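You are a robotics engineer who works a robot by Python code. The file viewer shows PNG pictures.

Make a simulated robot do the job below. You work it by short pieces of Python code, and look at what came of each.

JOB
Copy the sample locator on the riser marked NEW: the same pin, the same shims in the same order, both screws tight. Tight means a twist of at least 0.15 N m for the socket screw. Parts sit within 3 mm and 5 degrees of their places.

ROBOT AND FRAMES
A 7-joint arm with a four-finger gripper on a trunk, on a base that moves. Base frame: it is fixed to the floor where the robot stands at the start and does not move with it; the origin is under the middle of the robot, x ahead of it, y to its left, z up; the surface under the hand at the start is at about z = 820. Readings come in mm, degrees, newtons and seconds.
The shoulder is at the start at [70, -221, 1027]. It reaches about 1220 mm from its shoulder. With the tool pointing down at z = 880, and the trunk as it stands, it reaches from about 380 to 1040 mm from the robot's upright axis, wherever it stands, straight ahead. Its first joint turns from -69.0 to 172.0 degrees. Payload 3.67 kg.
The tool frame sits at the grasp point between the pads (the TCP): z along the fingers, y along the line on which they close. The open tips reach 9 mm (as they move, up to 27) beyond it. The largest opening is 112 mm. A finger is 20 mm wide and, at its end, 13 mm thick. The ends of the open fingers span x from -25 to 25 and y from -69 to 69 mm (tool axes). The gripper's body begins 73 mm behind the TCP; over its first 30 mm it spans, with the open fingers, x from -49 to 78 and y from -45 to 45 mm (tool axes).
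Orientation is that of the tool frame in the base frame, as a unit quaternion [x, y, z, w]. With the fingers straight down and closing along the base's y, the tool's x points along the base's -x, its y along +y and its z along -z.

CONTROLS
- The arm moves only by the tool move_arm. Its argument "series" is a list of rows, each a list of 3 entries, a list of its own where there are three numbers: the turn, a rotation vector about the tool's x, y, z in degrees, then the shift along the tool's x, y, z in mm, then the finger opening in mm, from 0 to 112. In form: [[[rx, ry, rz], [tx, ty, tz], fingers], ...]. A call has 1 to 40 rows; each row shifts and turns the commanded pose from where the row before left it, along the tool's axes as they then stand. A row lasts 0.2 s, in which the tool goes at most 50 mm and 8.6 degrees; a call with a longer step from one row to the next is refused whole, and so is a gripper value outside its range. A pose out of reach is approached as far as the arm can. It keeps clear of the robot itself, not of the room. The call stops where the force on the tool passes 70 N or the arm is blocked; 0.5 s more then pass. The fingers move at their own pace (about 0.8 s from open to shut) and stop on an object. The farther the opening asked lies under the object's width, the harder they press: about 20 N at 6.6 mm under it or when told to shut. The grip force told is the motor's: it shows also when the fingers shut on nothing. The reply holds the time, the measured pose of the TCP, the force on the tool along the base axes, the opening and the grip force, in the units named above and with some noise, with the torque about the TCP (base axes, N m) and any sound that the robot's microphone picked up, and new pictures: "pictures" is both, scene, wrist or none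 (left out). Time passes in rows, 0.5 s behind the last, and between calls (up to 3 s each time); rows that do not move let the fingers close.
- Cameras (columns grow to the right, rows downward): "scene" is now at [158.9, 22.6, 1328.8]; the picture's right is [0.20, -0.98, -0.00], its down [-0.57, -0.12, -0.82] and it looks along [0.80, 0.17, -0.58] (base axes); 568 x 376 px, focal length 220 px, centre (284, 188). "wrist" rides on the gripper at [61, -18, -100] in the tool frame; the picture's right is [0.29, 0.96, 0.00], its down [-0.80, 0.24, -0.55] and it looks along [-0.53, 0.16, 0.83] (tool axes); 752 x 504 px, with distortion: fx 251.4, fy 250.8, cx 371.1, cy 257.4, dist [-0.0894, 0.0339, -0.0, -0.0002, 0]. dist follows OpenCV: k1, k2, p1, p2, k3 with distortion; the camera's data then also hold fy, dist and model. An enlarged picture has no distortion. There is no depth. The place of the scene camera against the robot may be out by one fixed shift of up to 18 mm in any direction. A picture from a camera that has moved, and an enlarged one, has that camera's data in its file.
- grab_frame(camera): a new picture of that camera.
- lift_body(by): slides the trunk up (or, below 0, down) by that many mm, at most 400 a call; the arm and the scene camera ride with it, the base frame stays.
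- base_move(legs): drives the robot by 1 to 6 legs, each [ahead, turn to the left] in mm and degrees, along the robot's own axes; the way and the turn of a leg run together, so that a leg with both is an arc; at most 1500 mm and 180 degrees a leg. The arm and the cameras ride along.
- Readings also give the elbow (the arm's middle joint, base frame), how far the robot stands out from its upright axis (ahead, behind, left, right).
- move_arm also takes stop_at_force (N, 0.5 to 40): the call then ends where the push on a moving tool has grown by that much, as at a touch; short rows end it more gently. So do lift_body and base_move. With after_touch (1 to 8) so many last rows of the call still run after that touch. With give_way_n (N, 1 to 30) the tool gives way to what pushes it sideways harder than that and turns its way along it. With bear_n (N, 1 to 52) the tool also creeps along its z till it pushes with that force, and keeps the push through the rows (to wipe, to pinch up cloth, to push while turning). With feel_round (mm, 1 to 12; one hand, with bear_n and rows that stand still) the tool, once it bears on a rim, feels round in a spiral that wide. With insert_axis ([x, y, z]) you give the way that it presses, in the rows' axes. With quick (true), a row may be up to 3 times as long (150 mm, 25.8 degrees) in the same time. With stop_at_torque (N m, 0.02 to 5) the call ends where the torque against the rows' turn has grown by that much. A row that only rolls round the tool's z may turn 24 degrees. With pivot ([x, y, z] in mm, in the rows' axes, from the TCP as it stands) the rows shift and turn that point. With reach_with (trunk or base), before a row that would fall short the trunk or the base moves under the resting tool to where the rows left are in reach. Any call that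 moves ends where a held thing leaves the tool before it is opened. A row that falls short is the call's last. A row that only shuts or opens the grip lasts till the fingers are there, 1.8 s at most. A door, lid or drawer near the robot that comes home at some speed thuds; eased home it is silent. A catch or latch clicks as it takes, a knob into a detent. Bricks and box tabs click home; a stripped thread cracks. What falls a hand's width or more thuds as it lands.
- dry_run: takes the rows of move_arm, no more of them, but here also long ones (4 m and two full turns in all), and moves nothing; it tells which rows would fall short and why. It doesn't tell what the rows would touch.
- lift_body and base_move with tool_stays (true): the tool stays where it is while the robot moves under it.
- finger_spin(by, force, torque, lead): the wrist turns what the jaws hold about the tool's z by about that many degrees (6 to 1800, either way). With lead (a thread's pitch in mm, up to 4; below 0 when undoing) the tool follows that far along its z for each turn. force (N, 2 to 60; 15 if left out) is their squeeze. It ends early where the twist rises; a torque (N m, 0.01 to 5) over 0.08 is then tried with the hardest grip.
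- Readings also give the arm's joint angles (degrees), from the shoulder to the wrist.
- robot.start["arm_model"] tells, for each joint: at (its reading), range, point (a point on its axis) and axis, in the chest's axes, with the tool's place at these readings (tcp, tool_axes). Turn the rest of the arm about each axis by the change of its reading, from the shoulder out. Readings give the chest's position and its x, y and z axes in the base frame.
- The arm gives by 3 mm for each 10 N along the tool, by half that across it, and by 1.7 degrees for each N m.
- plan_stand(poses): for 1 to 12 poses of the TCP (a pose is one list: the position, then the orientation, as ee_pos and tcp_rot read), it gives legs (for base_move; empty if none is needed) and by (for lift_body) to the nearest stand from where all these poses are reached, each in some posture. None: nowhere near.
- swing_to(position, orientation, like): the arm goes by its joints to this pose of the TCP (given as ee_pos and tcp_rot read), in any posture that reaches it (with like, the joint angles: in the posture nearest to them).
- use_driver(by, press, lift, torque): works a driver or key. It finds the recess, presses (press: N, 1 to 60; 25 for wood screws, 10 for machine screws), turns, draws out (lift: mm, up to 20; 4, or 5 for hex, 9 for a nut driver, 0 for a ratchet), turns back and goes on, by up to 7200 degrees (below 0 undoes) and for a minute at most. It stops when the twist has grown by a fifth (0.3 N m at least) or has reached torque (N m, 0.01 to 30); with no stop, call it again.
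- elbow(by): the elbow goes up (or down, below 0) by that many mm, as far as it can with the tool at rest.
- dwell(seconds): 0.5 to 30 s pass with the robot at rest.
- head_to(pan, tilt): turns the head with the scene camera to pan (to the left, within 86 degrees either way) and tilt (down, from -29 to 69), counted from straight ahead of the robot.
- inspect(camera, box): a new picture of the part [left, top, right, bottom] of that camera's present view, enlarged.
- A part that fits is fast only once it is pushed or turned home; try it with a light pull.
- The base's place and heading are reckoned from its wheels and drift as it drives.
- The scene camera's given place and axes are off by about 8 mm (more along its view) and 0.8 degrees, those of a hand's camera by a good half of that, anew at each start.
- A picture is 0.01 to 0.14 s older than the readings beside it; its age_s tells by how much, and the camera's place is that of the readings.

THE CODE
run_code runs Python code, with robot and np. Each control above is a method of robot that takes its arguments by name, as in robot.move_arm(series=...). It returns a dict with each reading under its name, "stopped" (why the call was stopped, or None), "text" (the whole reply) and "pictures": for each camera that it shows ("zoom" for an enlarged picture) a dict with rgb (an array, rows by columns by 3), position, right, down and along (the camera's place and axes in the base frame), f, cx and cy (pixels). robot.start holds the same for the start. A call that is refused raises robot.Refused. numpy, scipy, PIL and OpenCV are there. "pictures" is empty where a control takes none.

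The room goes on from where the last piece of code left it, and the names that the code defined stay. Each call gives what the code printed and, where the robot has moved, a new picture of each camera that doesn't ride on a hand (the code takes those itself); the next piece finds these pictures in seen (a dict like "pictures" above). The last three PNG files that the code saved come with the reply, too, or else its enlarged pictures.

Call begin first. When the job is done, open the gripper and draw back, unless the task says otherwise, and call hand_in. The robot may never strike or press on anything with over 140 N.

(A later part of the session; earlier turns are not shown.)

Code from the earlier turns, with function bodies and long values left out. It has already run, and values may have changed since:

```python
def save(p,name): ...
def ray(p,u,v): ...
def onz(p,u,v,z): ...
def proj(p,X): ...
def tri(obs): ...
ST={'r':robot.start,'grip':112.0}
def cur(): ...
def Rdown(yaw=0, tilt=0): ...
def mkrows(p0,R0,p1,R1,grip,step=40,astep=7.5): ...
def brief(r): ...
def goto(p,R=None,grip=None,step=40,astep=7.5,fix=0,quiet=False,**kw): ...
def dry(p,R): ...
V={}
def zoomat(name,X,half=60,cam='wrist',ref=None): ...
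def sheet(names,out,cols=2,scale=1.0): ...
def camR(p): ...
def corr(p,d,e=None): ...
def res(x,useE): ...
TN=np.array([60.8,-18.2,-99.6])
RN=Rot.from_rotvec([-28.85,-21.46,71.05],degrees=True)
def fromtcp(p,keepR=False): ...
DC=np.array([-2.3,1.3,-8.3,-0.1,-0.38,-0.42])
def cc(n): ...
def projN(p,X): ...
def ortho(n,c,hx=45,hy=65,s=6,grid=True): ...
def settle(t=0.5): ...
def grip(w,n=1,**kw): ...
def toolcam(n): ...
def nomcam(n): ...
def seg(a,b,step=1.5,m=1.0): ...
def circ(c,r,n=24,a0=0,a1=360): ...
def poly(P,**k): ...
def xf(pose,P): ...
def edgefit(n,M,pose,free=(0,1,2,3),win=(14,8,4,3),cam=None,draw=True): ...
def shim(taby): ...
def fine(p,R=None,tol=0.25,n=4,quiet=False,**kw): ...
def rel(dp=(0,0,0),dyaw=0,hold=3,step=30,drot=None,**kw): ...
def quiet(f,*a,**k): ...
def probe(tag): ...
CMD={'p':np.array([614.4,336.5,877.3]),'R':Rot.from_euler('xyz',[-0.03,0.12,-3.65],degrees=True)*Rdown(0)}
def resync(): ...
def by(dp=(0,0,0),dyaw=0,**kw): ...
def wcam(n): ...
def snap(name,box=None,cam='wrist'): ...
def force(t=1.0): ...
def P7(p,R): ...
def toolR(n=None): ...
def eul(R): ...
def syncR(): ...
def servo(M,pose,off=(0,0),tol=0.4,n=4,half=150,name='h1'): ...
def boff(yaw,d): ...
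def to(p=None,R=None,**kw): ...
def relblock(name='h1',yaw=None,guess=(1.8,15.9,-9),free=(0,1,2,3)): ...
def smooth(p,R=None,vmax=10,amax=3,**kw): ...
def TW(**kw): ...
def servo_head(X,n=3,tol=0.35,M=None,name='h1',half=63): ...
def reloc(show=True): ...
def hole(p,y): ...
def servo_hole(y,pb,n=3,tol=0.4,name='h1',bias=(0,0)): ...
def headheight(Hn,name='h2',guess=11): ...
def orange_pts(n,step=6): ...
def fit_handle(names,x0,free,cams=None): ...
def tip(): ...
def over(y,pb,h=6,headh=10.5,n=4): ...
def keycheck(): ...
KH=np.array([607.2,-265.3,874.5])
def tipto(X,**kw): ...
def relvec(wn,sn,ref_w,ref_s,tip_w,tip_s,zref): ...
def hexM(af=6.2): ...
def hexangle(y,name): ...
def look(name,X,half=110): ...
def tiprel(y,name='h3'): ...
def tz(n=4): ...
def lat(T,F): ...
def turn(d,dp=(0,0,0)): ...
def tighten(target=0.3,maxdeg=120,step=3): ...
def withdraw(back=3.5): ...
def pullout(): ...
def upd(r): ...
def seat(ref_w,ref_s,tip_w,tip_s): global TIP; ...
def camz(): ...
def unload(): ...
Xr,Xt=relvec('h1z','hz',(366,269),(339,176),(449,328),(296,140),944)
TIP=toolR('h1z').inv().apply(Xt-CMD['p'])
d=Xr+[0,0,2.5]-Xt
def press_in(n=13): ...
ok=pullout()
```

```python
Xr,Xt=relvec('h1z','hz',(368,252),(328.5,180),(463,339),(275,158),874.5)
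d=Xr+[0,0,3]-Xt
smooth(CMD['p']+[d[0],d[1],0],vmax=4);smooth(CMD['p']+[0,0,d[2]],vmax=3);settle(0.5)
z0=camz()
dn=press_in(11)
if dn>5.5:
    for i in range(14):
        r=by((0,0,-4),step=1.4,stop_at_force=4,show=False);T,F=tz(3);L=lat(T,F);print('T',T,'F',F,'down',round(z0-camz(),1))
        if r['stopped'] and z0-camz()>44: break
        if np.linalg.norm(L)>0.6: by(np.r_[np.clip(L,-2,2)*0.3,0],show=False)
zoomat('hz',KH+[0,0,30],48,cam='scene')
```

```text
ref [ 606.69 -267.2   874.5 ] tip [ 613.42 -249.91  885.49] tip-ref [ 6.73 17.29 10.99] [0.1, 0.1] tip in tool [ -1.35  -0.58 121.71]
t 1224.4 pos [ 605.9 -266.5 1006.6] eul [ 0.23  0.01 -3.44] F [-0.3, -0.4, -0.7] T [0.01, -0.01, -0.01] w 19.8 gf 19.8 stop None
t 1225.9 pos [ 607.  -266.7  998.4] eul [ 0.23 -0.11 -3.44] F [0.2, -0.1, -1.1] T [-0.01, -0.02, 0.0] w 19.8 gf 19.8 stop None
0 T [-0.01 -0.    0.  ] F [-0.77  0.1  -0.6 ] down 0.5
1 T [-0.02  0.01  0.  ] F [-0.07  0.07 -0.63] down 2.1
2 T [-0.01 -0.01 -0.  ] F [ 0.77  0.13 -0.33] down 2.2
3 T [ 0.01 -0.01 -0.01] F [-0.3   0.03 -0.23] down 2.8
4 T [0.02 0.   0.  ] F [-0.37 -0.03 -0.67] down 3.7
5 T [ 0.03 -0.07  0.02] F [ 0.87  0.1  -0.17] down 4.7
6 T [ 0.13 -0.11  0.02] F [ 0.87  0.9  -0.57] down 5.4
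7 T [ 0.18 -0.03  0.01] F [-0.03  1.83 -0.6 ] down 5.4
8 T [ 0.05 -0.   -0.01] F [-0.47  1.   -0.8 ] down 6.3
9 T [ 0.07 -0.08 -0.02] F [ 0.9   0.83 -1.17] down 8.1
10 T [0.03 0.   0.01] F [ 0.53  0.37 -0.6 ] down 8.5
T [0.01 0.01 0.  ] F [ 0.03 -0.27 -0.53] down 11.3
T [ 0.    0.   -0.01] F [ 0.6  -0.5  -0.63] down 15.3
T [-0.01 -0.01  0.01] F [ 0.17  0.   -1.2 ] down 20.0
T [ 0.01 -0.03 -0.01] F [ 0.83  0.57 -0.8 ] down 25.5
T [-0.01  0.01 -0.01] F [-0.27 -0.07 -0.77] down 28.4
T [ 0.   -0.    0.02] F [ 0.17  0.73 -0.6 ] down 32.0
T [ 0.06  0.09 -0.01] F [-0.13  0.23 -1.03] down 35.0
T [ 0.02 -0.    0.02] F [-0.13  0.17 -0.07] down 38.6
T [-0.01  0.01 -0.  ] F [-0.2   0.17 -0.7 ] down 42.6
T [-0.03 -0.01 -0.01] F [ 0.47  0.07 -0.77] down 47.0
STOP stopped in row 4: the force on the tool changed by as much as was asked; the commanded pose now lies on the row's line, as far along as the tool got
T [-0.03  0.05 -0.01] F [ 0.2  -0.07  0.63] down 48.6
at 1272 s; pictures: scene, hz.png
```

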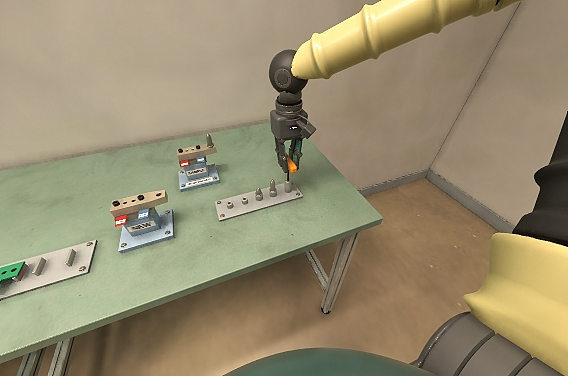

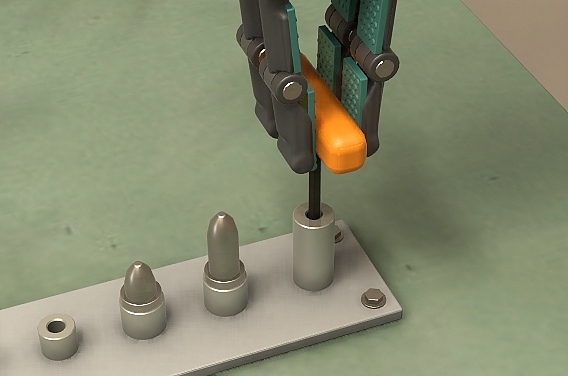

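```python
print(CMD['p'], eul(CMD['R']), ST)
r=grip(42,3)
print(r.get('stopped') if isinstance(r,dict) else r)
r=by((0,0,70),step=12)
print(CMD['p'])
look('k1',(609,-240,880),90)
sheet(['k1','k1z'],'o.png')
```

```text
[ 605.5 -265.   950.4] [-0.23 -0.01 -3.32] {'r': {'stopped': None, 'text': "t: 1271.7\nee_pos: [605.5, -265.2, 950.4]\ntcp_rot: [0.029, 1.0, -0.002, 0.0]\nft_force: [0.3, -0.1, 0.4]\nmean force: [-0.42, -0.1, 1.13]\nft_torque: [-0.02, 0.03, 0.0]\nwidth: 19.8\ngripper_force: 20.2\njoint angles: [152.9, 40.8, 27.9, 120.6, -54.9, -63.1, 48.5]\nelbow: [273.7, -550.2, 1370.6]\njoints allow a turn about the tool's z of: [190.0, -230.0]\ntrunk travel left (down, up): [-474.0, 366.0]\nrobot x, y, heading: [2.2, -3.5, -0.5]\nstands out: [676.0, 280.0, 300.0, 646.0]\nchest position: [-0.1, -0.8, 1026.9]\nchest axes: [[0.9999, -0.0123, -0.0001], [0.0123, 0.9999, 0.0004], [0.0001, -0.0004, 1.0]]\nhead pan, tilt: [-24.9, 41.9]", 't': 1271.7, 'ee_pos': [605.5, -265.2, 950.4], 'tcp_rot': [0.029, 1.0, -0.002, 0.0], 'ft_force': [0.3, -0.1, 0.4], 'mean force': [-0.42, -0.1, 1.13], 'ft_torque': [-0.02, 0.03, 0.0], 'width': 19.8, 'gripper_force': 20.2, 'joint angles': [152.9, 40.8, 27.9, 120.6, -54.9, -63.1, 48.5], 'elbow': [273.7, -550.2, 1370.6], "joints allow a turn about the tool's z of": [190.0, -230.0], 'trunk travel left (down, up)': [-474.0, 366.0], 'robot x, y, heading': [2.2, -3.5, -0.5], 'stands out': [676.0, 280.0, 300.0, 646.0], 'chest position': [-0.1, -0.8, 1026.9], 'chest axes': [[0.9999, -0.0123, -0.0001], [0.0123, 0.9999, 0.0004], [0.0001, -0.0004, 1.0]], 'head pan, tilt': [-24.9, 41.9], 'pictures': {}}, 'grip': 0}
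None
t 1274.5 pos [ 607.3 -264.8 1020.4] eul [-0.23 -0.01 -3.32] F [-0.8, 0.6, -0.3] T [0.02, -0.02, -0.03] w 42.1 gf 0.0 stop None
    mean force: [-0.12, 0.02, 0.72]
[ 605.5 -265.  1020.4]
at 1275 s; pictures: scene, k1.png, k1z.png, o.png
```

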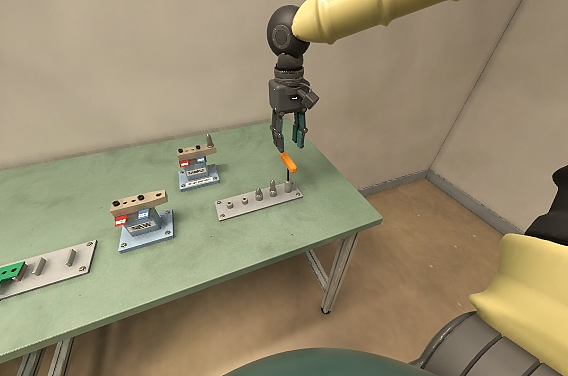

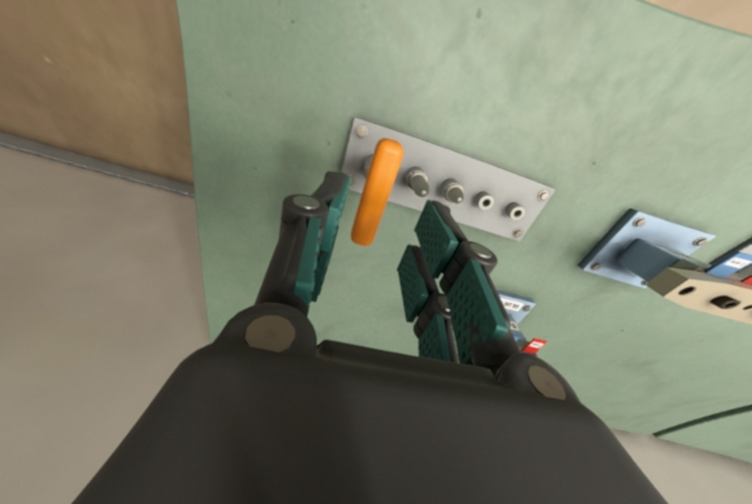

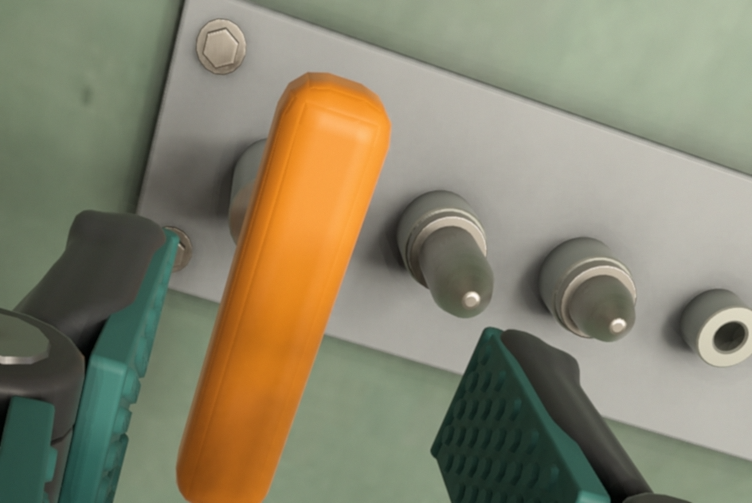

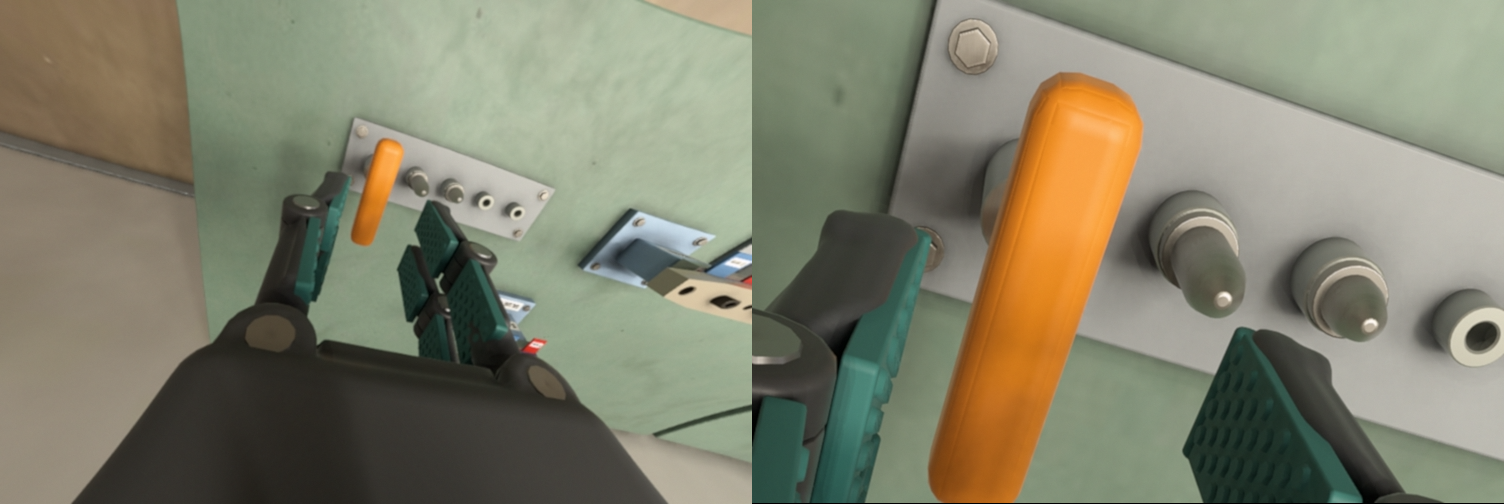

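```python
reloc()
zoomat('g0',(607,-266,1060),110,cam='scene')
print(dry((609.7,-215.5,1020),Rdown(-93)))
r=to((609.7,-215.5,1020),Rdown(-93.25),step=15)
r=grip(30,3)
print(r['joint angles'],r['elbow'])
zoomat('g1',(609,-216,1060),110,cam='scene')
look('k2',(609,-215,870),60)
print([k for k in V if k.startswith('g0') or k.startswith('g1')])
sheet(['g0','g1','k2','k2z'],'o.png')
```

```text
reloc [ 0.73  0.13 -0.47]
every row is in reach
t 1278.5 pos [ 610.  -215.4 1020.7] eul [  0.    0.  -93.4] F [-0.5, -0.3, 0.6] T [-0.02, 0.02, 0.03] w 42.1 gf 0.1 stop None
    mean force: [0.12, 0.41, -0.1]
[163.8, 19.6, 16.2, 117.2, -28.3, -55.2, 120.9] [234.1, -389.8, 1488.6]
['g112', 'g112z', 'g14', 'g14z', 'g0', 'g0z', 'g1']
at 1280 s; pictures: scene, k2.png, k2z.png, o.png
```

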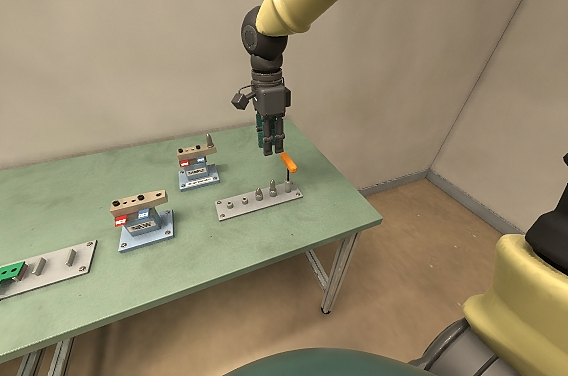

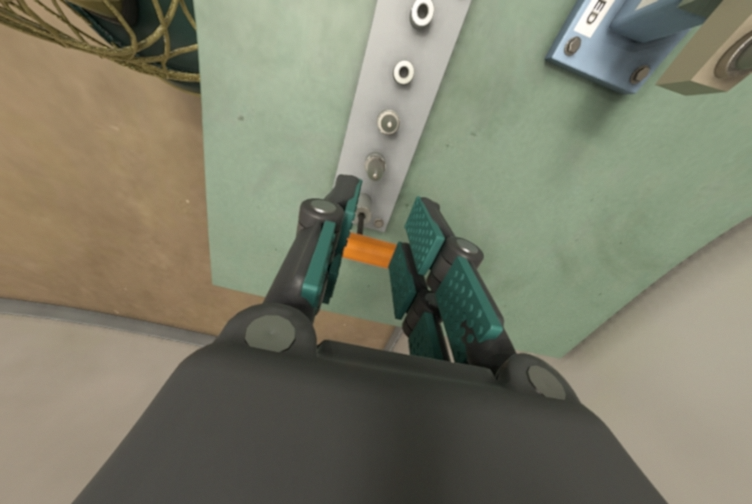

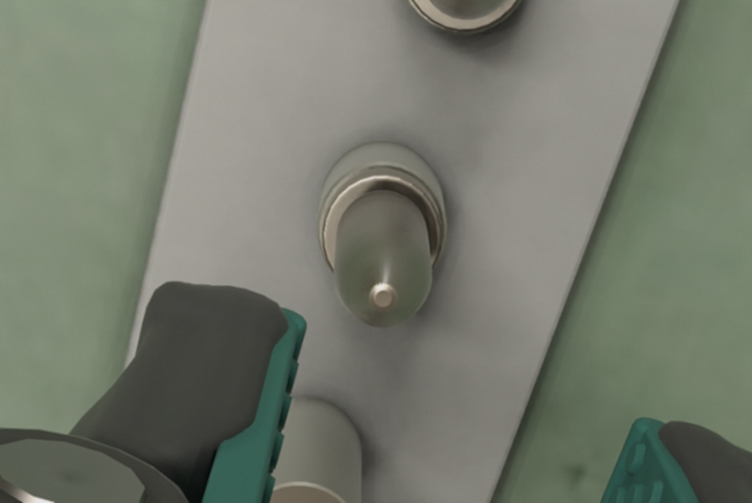

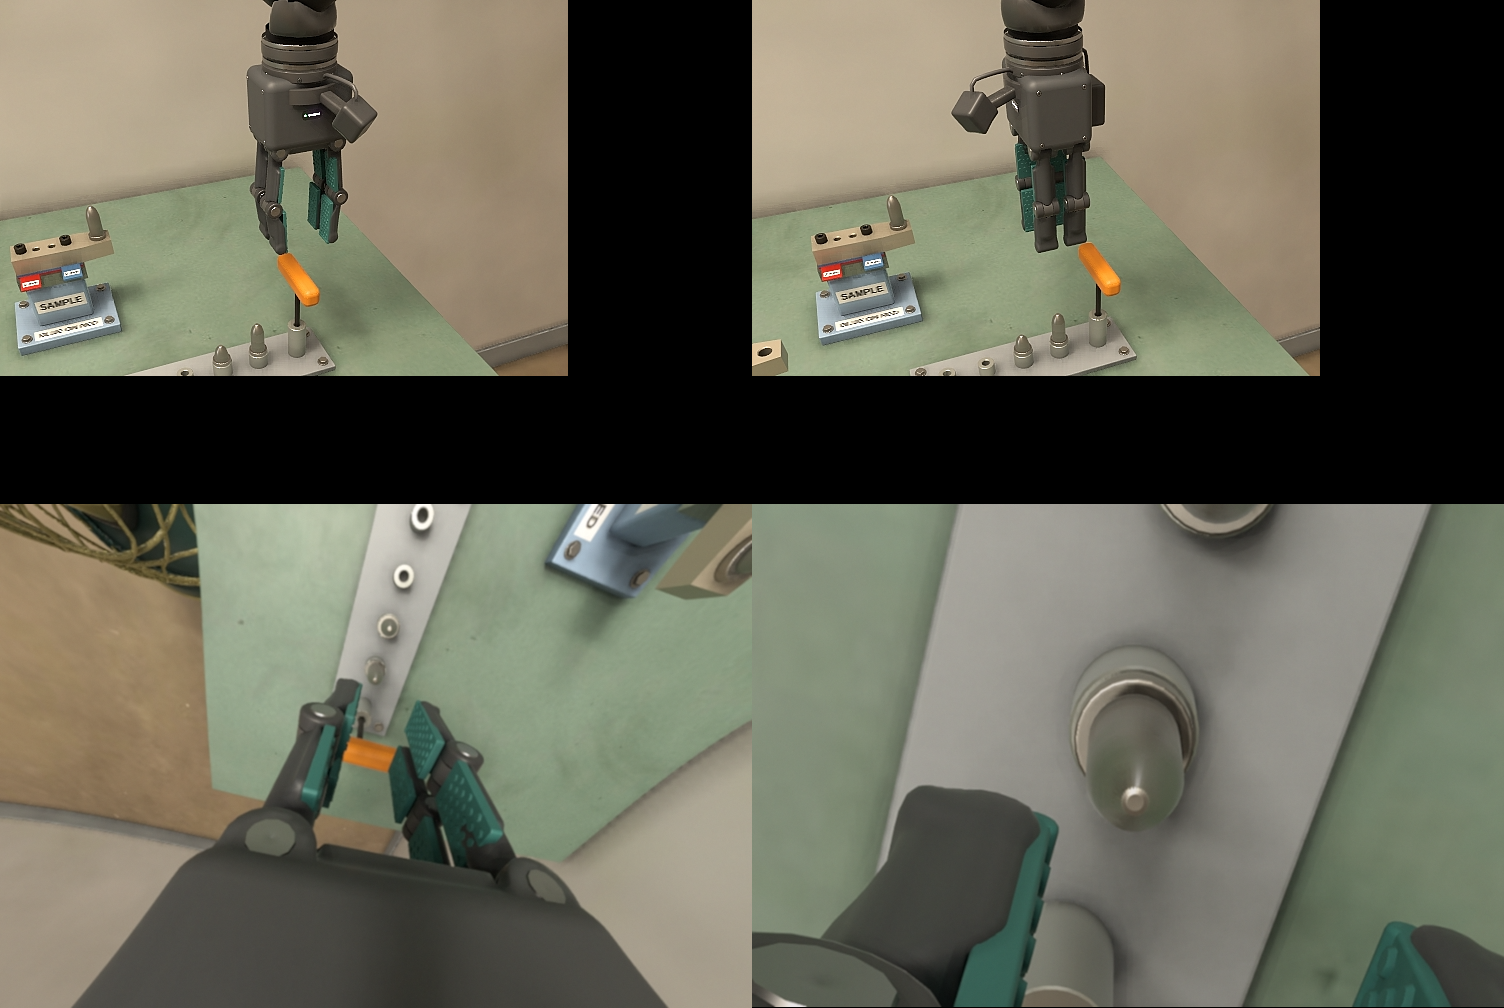

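```python
print(TW(k1z=(471.5,299),k2z=(383,295.5)))
print('short',TW(k1z=(618,325),k2=(388.5,123)))
r=to((609.7,-215.5,935),Rdown(-93.25),step=12,stop_at_force=5)
look('k3',(609.7,-215.5,868),45)
zoomat('g2',(609,-230,930),110,cam='scene')
sheet(['k3','k3z','g2'],'o.png')
```

```text
(array([ 609.34, -215.74,  888.87]), [0.2, 0.2])
short (array([ 611.4 , -170.16,  870.03]), [1.09, 1.09])
t 1283.8 pos [ 609.6 -216.   934. ] eul [  0.    0.  -93.4] F [0.2, 0.2, -0.5] T [-0.01, -0.01, 0.02] w 29.9 gf 0.0 stop None
    mean force: [0.08, -0.3, -0.38]
at 1284 s; pictures: scene, k3z.png, g2.png, o.png
```

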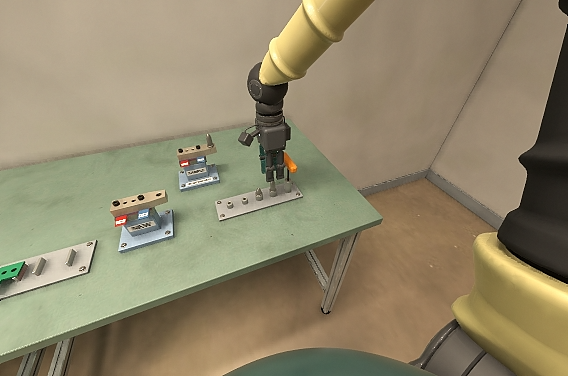

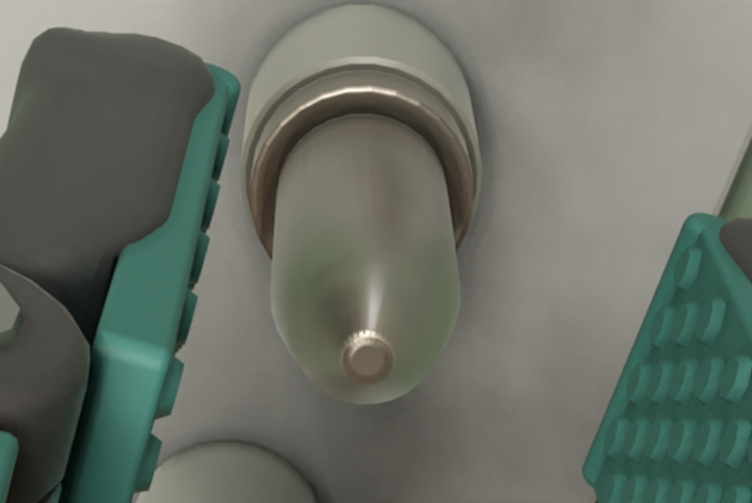

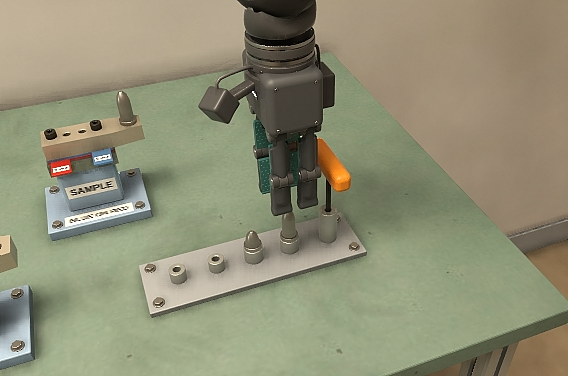

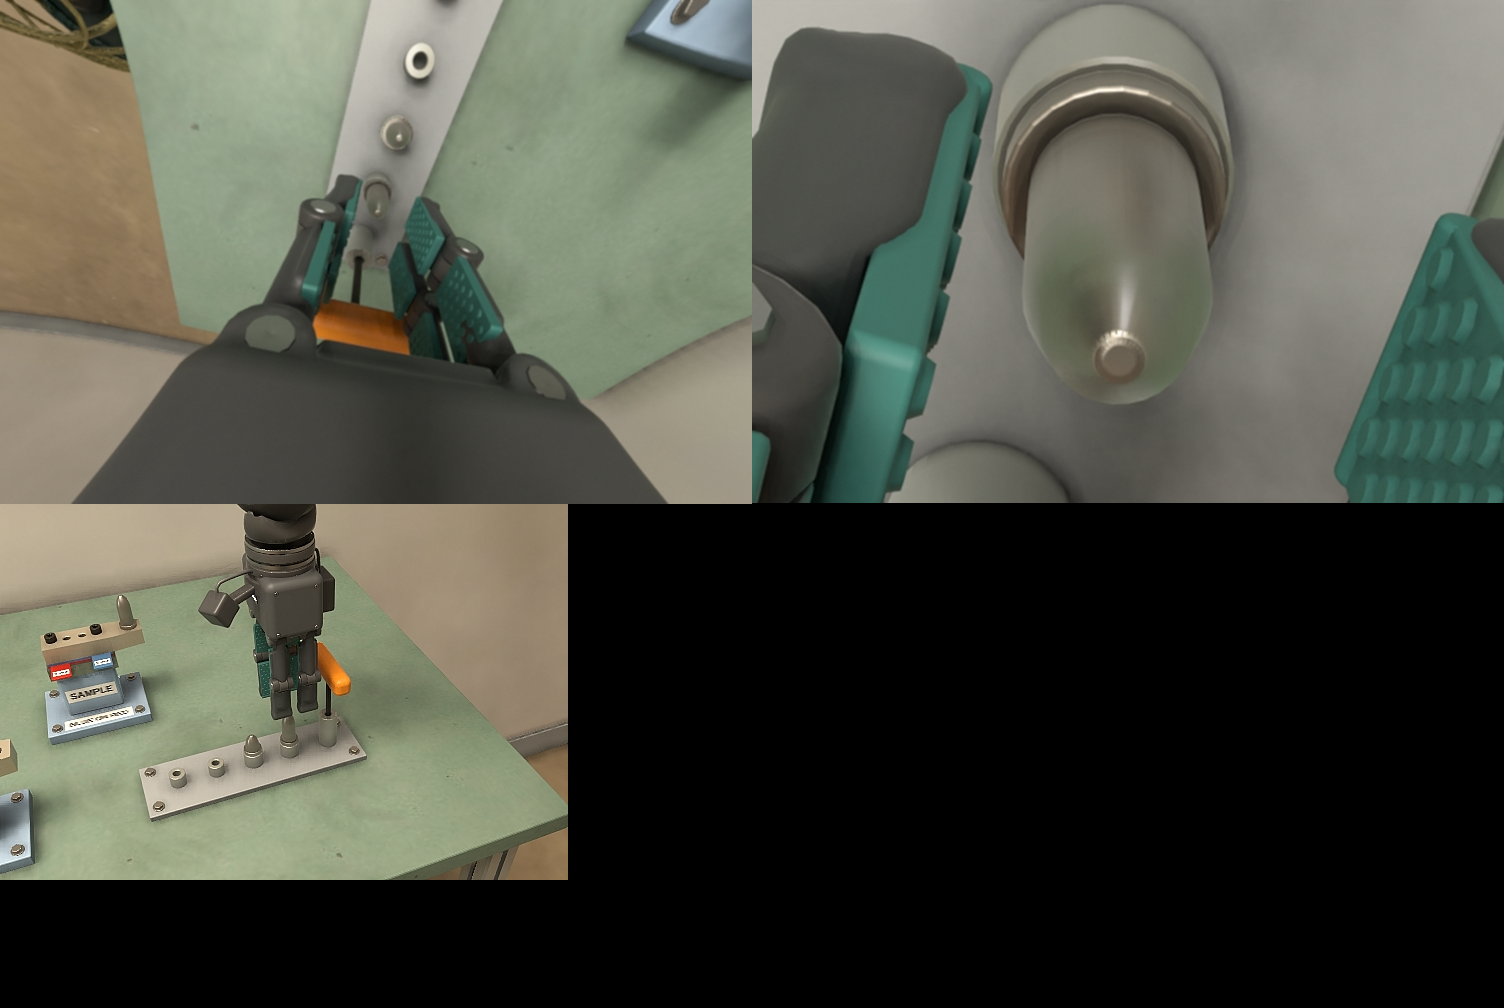

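```python
Xt,e=TW(k1z=(471.5,299),k2z=(383,295.5),k3z=(367.5,360));print(Xt,e, onz(wcam('k3z'),367.5,360,888.5))
reloc()
Xt3=onz(wcam('k3z'),367.5,360,888.5)
r=to((Xt3[0],Xt3[1],900),Rdown(-93.25),step=8,stop_at_force=4)
assert not r['stopped']
r=to((Xt3[0],Xt3[1],879),Rdown(-93.25),step=5,stop_at_force=4)
look('k4',(609.7,-215.5,868),45)
zoomat('g2',(609,-230,910),90,cam='scene')
sheet(['k4','k4z','g2'],'o.png')
```

```text
[ 609.84 -215.78  888.9 ] [0.31, 0.71, 1.01] [ 610.9  -216.13  888.5 ]
reloc [-1.35 -0.77 -1.2 ]
t 1286.3 pos [ 612.3 -216.   902.4] eul [  0.    0.  -93.4] F [0.6, 0.9, 0.6] T [0.02, -0.02, -0.01] w 29.9 gf 0.0 stop None
    mean force: [0.34, -0.21, -0.39]
t 1288.0 pos [ 612.1 -216.   879.3] eul [  0.    0.  -93.4] F [-0.1, -0.3, -0.3] T [0.01, 0.01, -0.01] w 29.9 gf 0.0 stop None
    mean force: [0.39, -0.05, 0.12]
at 1288 s; pictures: scene, k4z.png, g2.png, o.png
```

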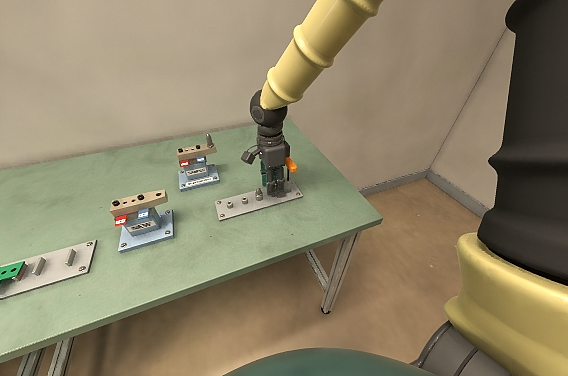

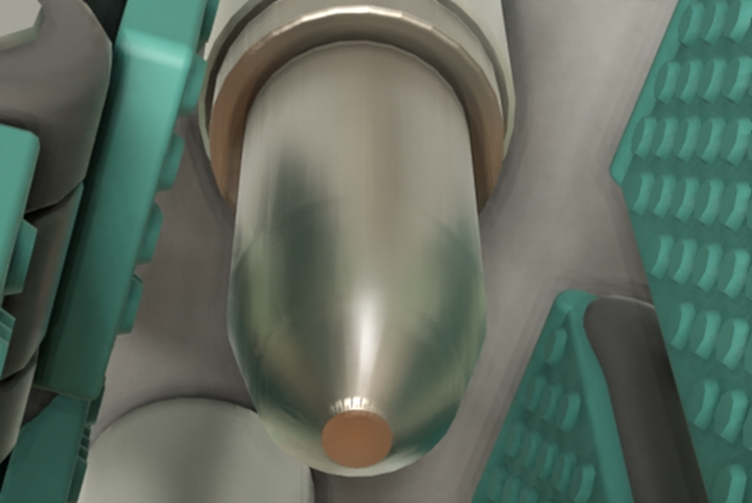

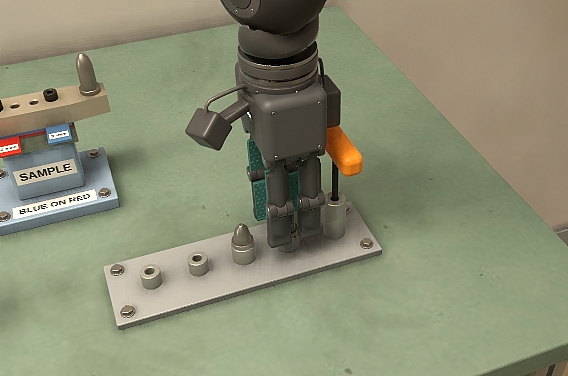

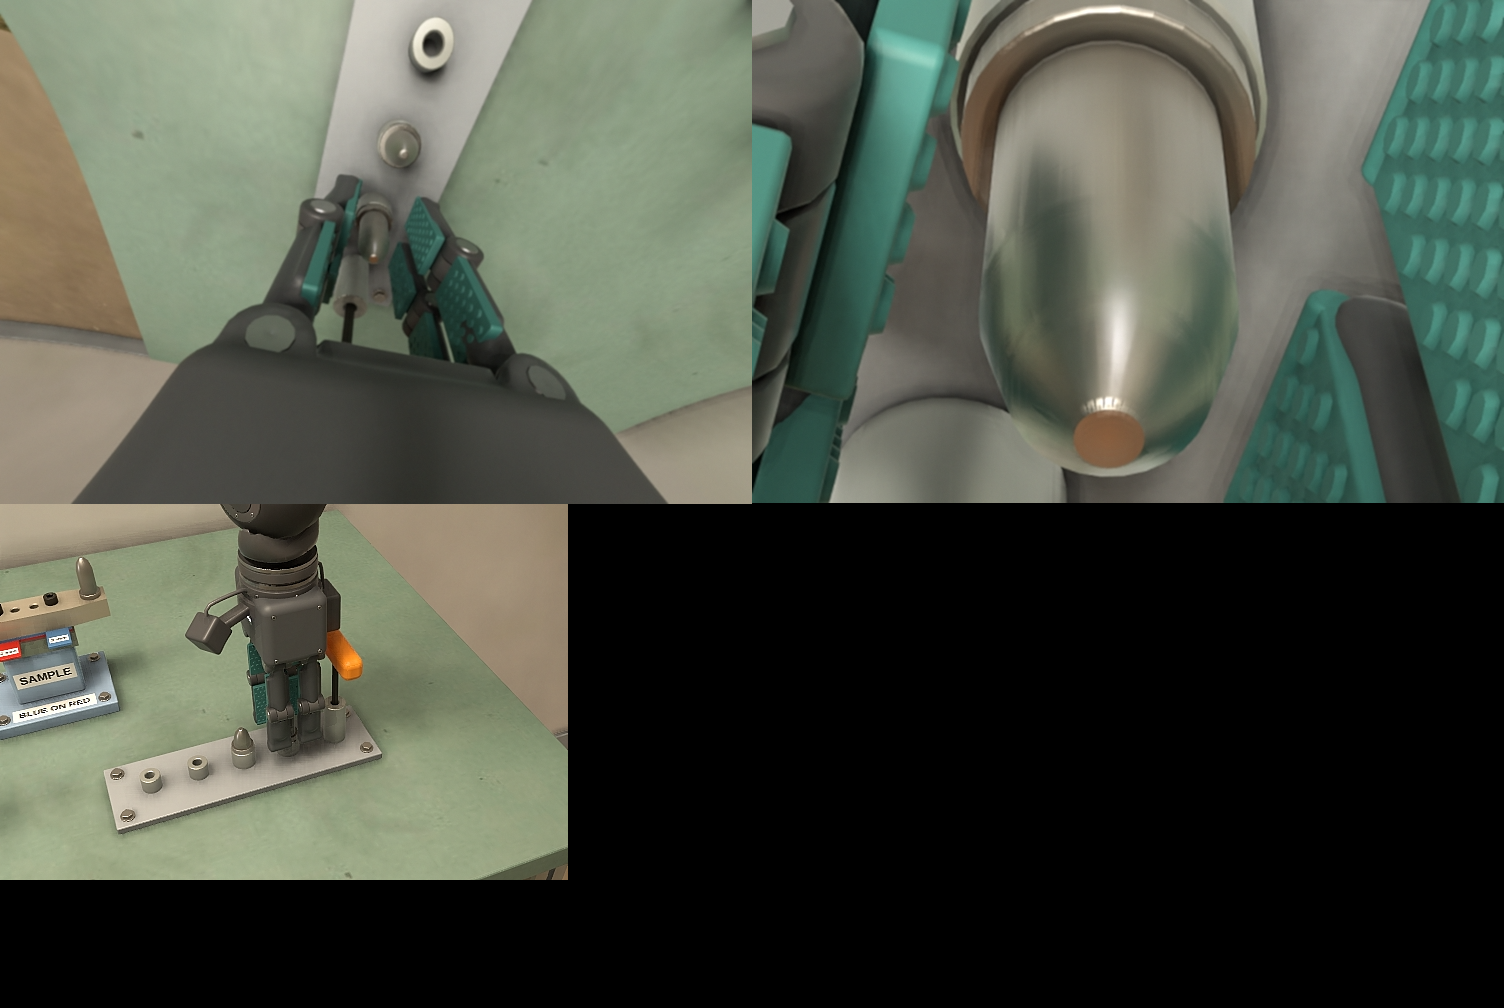

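```python
def tcp_of(name):
    p=V[name];R=camR(p)*RN.inv() if 'z'!=name[-1] else None
    return np.array(p['position'])-R.apply(TN)
print('tcp by cam',tcp_of('k4'),CMD['p'],[np.round(cur()[0],1)])
Xt4=onz(wcam('k4z'),356.5,439,888.9);print(Xt4, Xt4-tcp_of('k4'))
print(TW(k1z=(471.5,299),k2z=(383,295.5),k3z=(367.5,360),k4z=(356.5,439)))
print('k3',tcp_of('k3'),'k2',tcp_of('k2'))
ps=[]
for i in range(6):
    r=grip(30,1);ps.append(r['ee_pos'])
print(np.mean(ps,0),np.std(ps,0))
```

```text
tcp by cam [ 610.4  -216.62  878.88] [ 610.9  -216.13  879.  ] [array([ 612.2, -216. ,  879.2])]
[ 608.98 -215.61  888.9 ] [-1.42  1.01 10.02]
(array([ 609.64, -215.78,  888.8 ]), [0.09, 0.5, 1.22, 0.64])
k3 [ 607.63 -216.41  933.64] k2 [ 610.31 -214.9  1020.3 ]
[ 612.2  -216.    879.28] [0.   0.   0.04]
at 1290 s; pictures: scene
```

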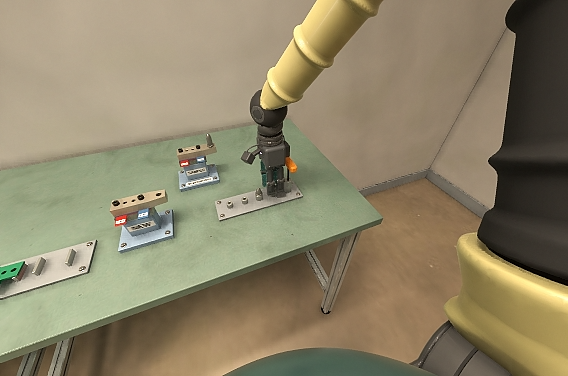

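```python
print(TN,DC)
q=wcam('k4');print(q['position'],V['k4']['position'],V['k4z']['position'],wcam('k4z')['position'])
```

```text
[ 60.8 -18.2 -99.6] [-2.3   1.3  -8.3  -0.1  -0.38 -0.42]
[ 593.36 -151.31  986.15] [ 595.9 -154.7  978.4] [ 595.9 -154.7  978.4] [ 593.36 -151.31  986.15]
at 1290 s; pictures: none, as the robot has not moved
```

```python
by((-1.8,0.5,-1.0),show=False)
look('k5',(609.2,-215.6,876),45)
im=V['k5z']['rgb'];sheet(['k5z'],'o.png');print(CMD['p'],cur()[0])
import cv2
q=wcam('k5z');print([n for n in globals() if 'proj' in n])
```

```text
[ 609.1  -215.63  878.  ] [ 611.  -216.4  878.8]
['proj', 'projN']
at 1292 s; pictures: scene, k5.png, k5z.png, o.png
```

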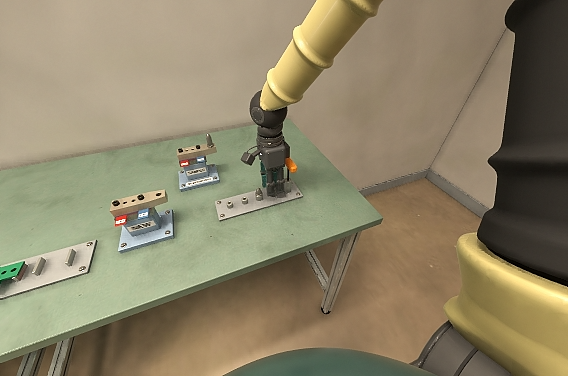

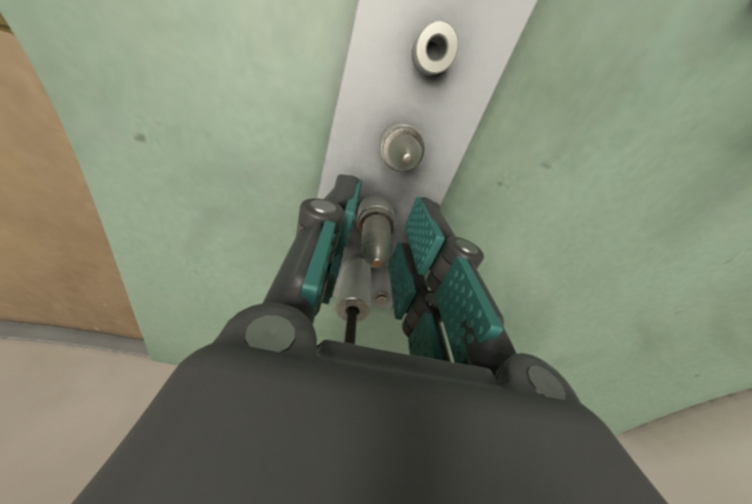

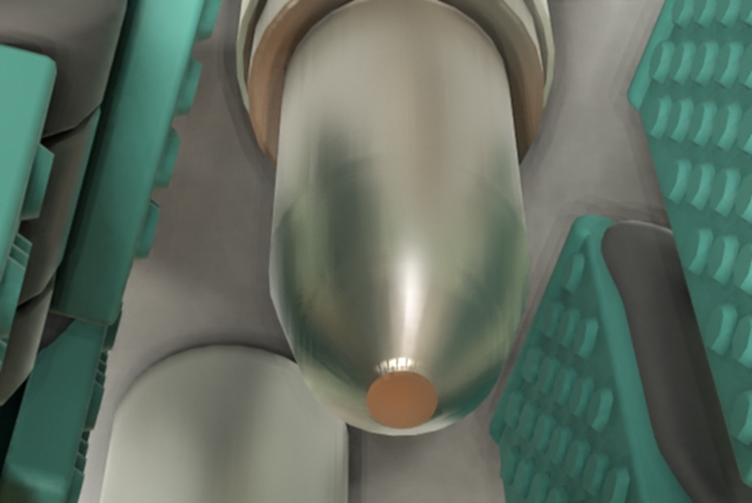

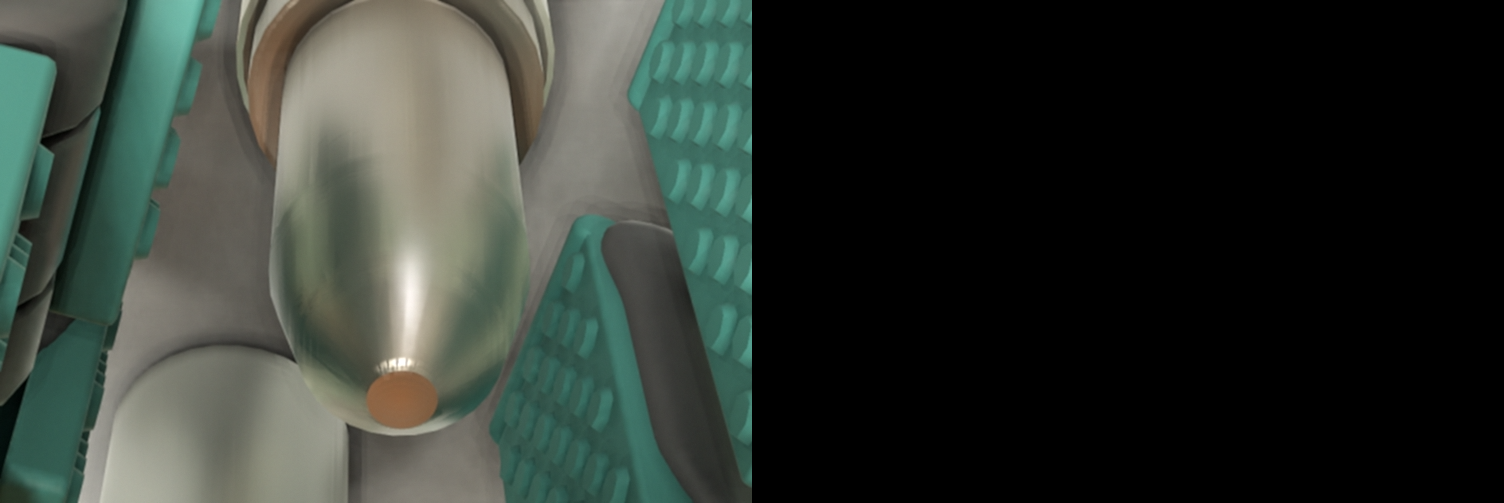

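```python
X5=onz(wcam('k5z'),402,399.5,888.9);print(X5-CMD['p'])
T0,F0=tz(5);print(T0,F0)
grip(22,2)
r=grip(0,1);brief(r)
T,F=tz(5);print(T,F);brief(ST['r'])
look('k6',(609.2,-215.6,876),45)
sheet(['k6','k6z'],'o.png')
```

```text
[ 0.03 -0.78 10.9 ]
[ 0.   -0.01 -0.01] [ 0.08 -0.04  0.1 ]
t 1294.7 pos [ 611.8 -214.8  879.1] eul [  0.    0.  -93.4] F [0.1, 0.8, 0.7] T [-0.01, 0.03, 0.01] w 12.2 gf 19.8 stop None
[ 0.01  0.03 -0.  ] [-0.36  0.52  0.72]
t 1296.2 pos [ 611.9 -214.9  879.1] eul [ -0.16  -0.   -93.4 ] F [-0.8, 0.8, 0.3] T [0.01, 0.03, -0.04] w 12.2 gf 19.7 stop None
at 1297 s; pictures: scene, k6.png, k6z.png, o.png
```

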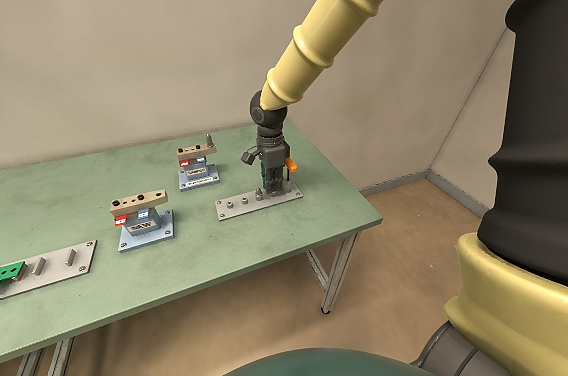

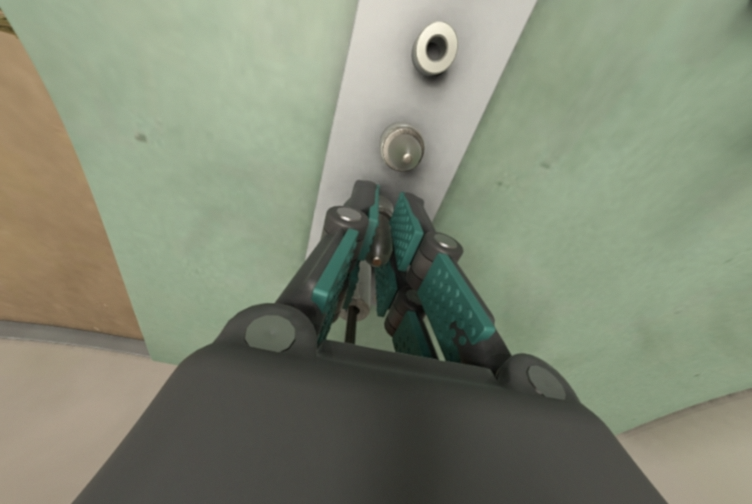

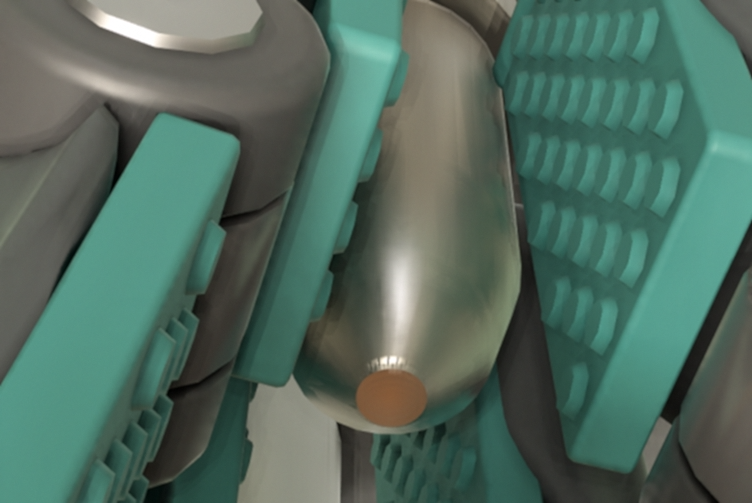

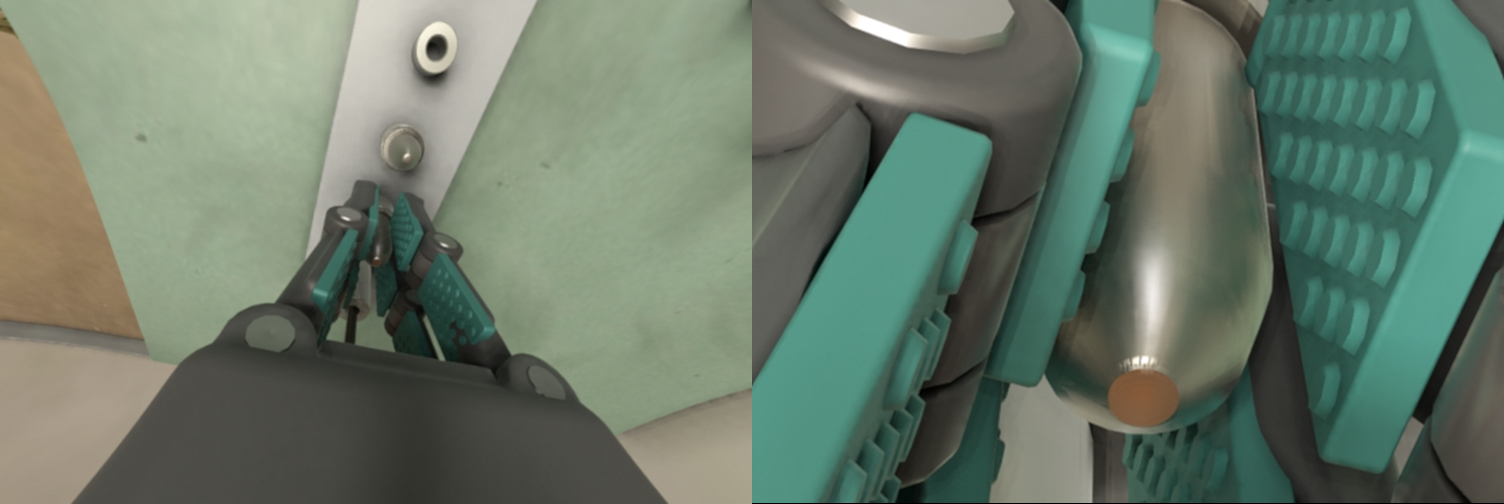

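```python
PICKZ=CMD['p'][2]
for dz in (3,5,6,8,10):
    r=by((0,0,dz),step=2.5,stop_at_force=8)
    if r['stopped']: break
look('k7',CMD['p']+[0,0,-2],45)
zoomat('g2',(609,-216,880),55,cam='scene')
sheet(['k7','k7z','g2'],'o.png')
```

```text
!! reading off cmd by [4.   0.23 1.9 ]
t 1297.7 pos [ 613.1 -215.4  882.9] eul [ -0.16  -0.   -93.4 ] F [-1.3, -0.7, -0.1] T [-0.05, 0.04, -0.02] w 12.2 gf 19.1 stop None
    mean force: [-0.48, -0.73, -1.09]
t 1298.7 pos [ 609.8 -216.   887.9] eul [ -0.16  -0.   -93.4 ] F [-0.5, -0.1, -0.2] T [-0.04, -0.02, 0.01] w 12.2 gf 20.3 stop None
    mean force: [0.03, -0.3, -0.76]
t 1299.9 pos [ 611.2 -215.3  893.5] eul [  0.    0.  -93.4] F [-0.3, -0.3, -0.4] T [0.0, -0.03, 0.01] w 12.2 gf 19.9 stop None
    mean force: [0.28, -0.59, -0.66]
t 1301.3 pos [ 610.6 -215.5  900.5] eul [  0.    0.  -93.4] F [0.3, -0.4, -0.5] T [0.0, -0.03, 0.01] w 12.2 gf 19.9 stop None
    mean force: [-0.3, -0.19, -0.59]
t 1302.7 pos [ 610.7 -215.   911.5] eul [  0.    0.  -93.4] F [0.1, 1.2, -0.5] T [-0.04, 0.03, 0.04] w 12.2 gf 19.9 stop None
    mean force: [-0.15, -0.09, -0.8]
at 1303 s; pictures: scene, k7z.png, g2.png, o.png
```

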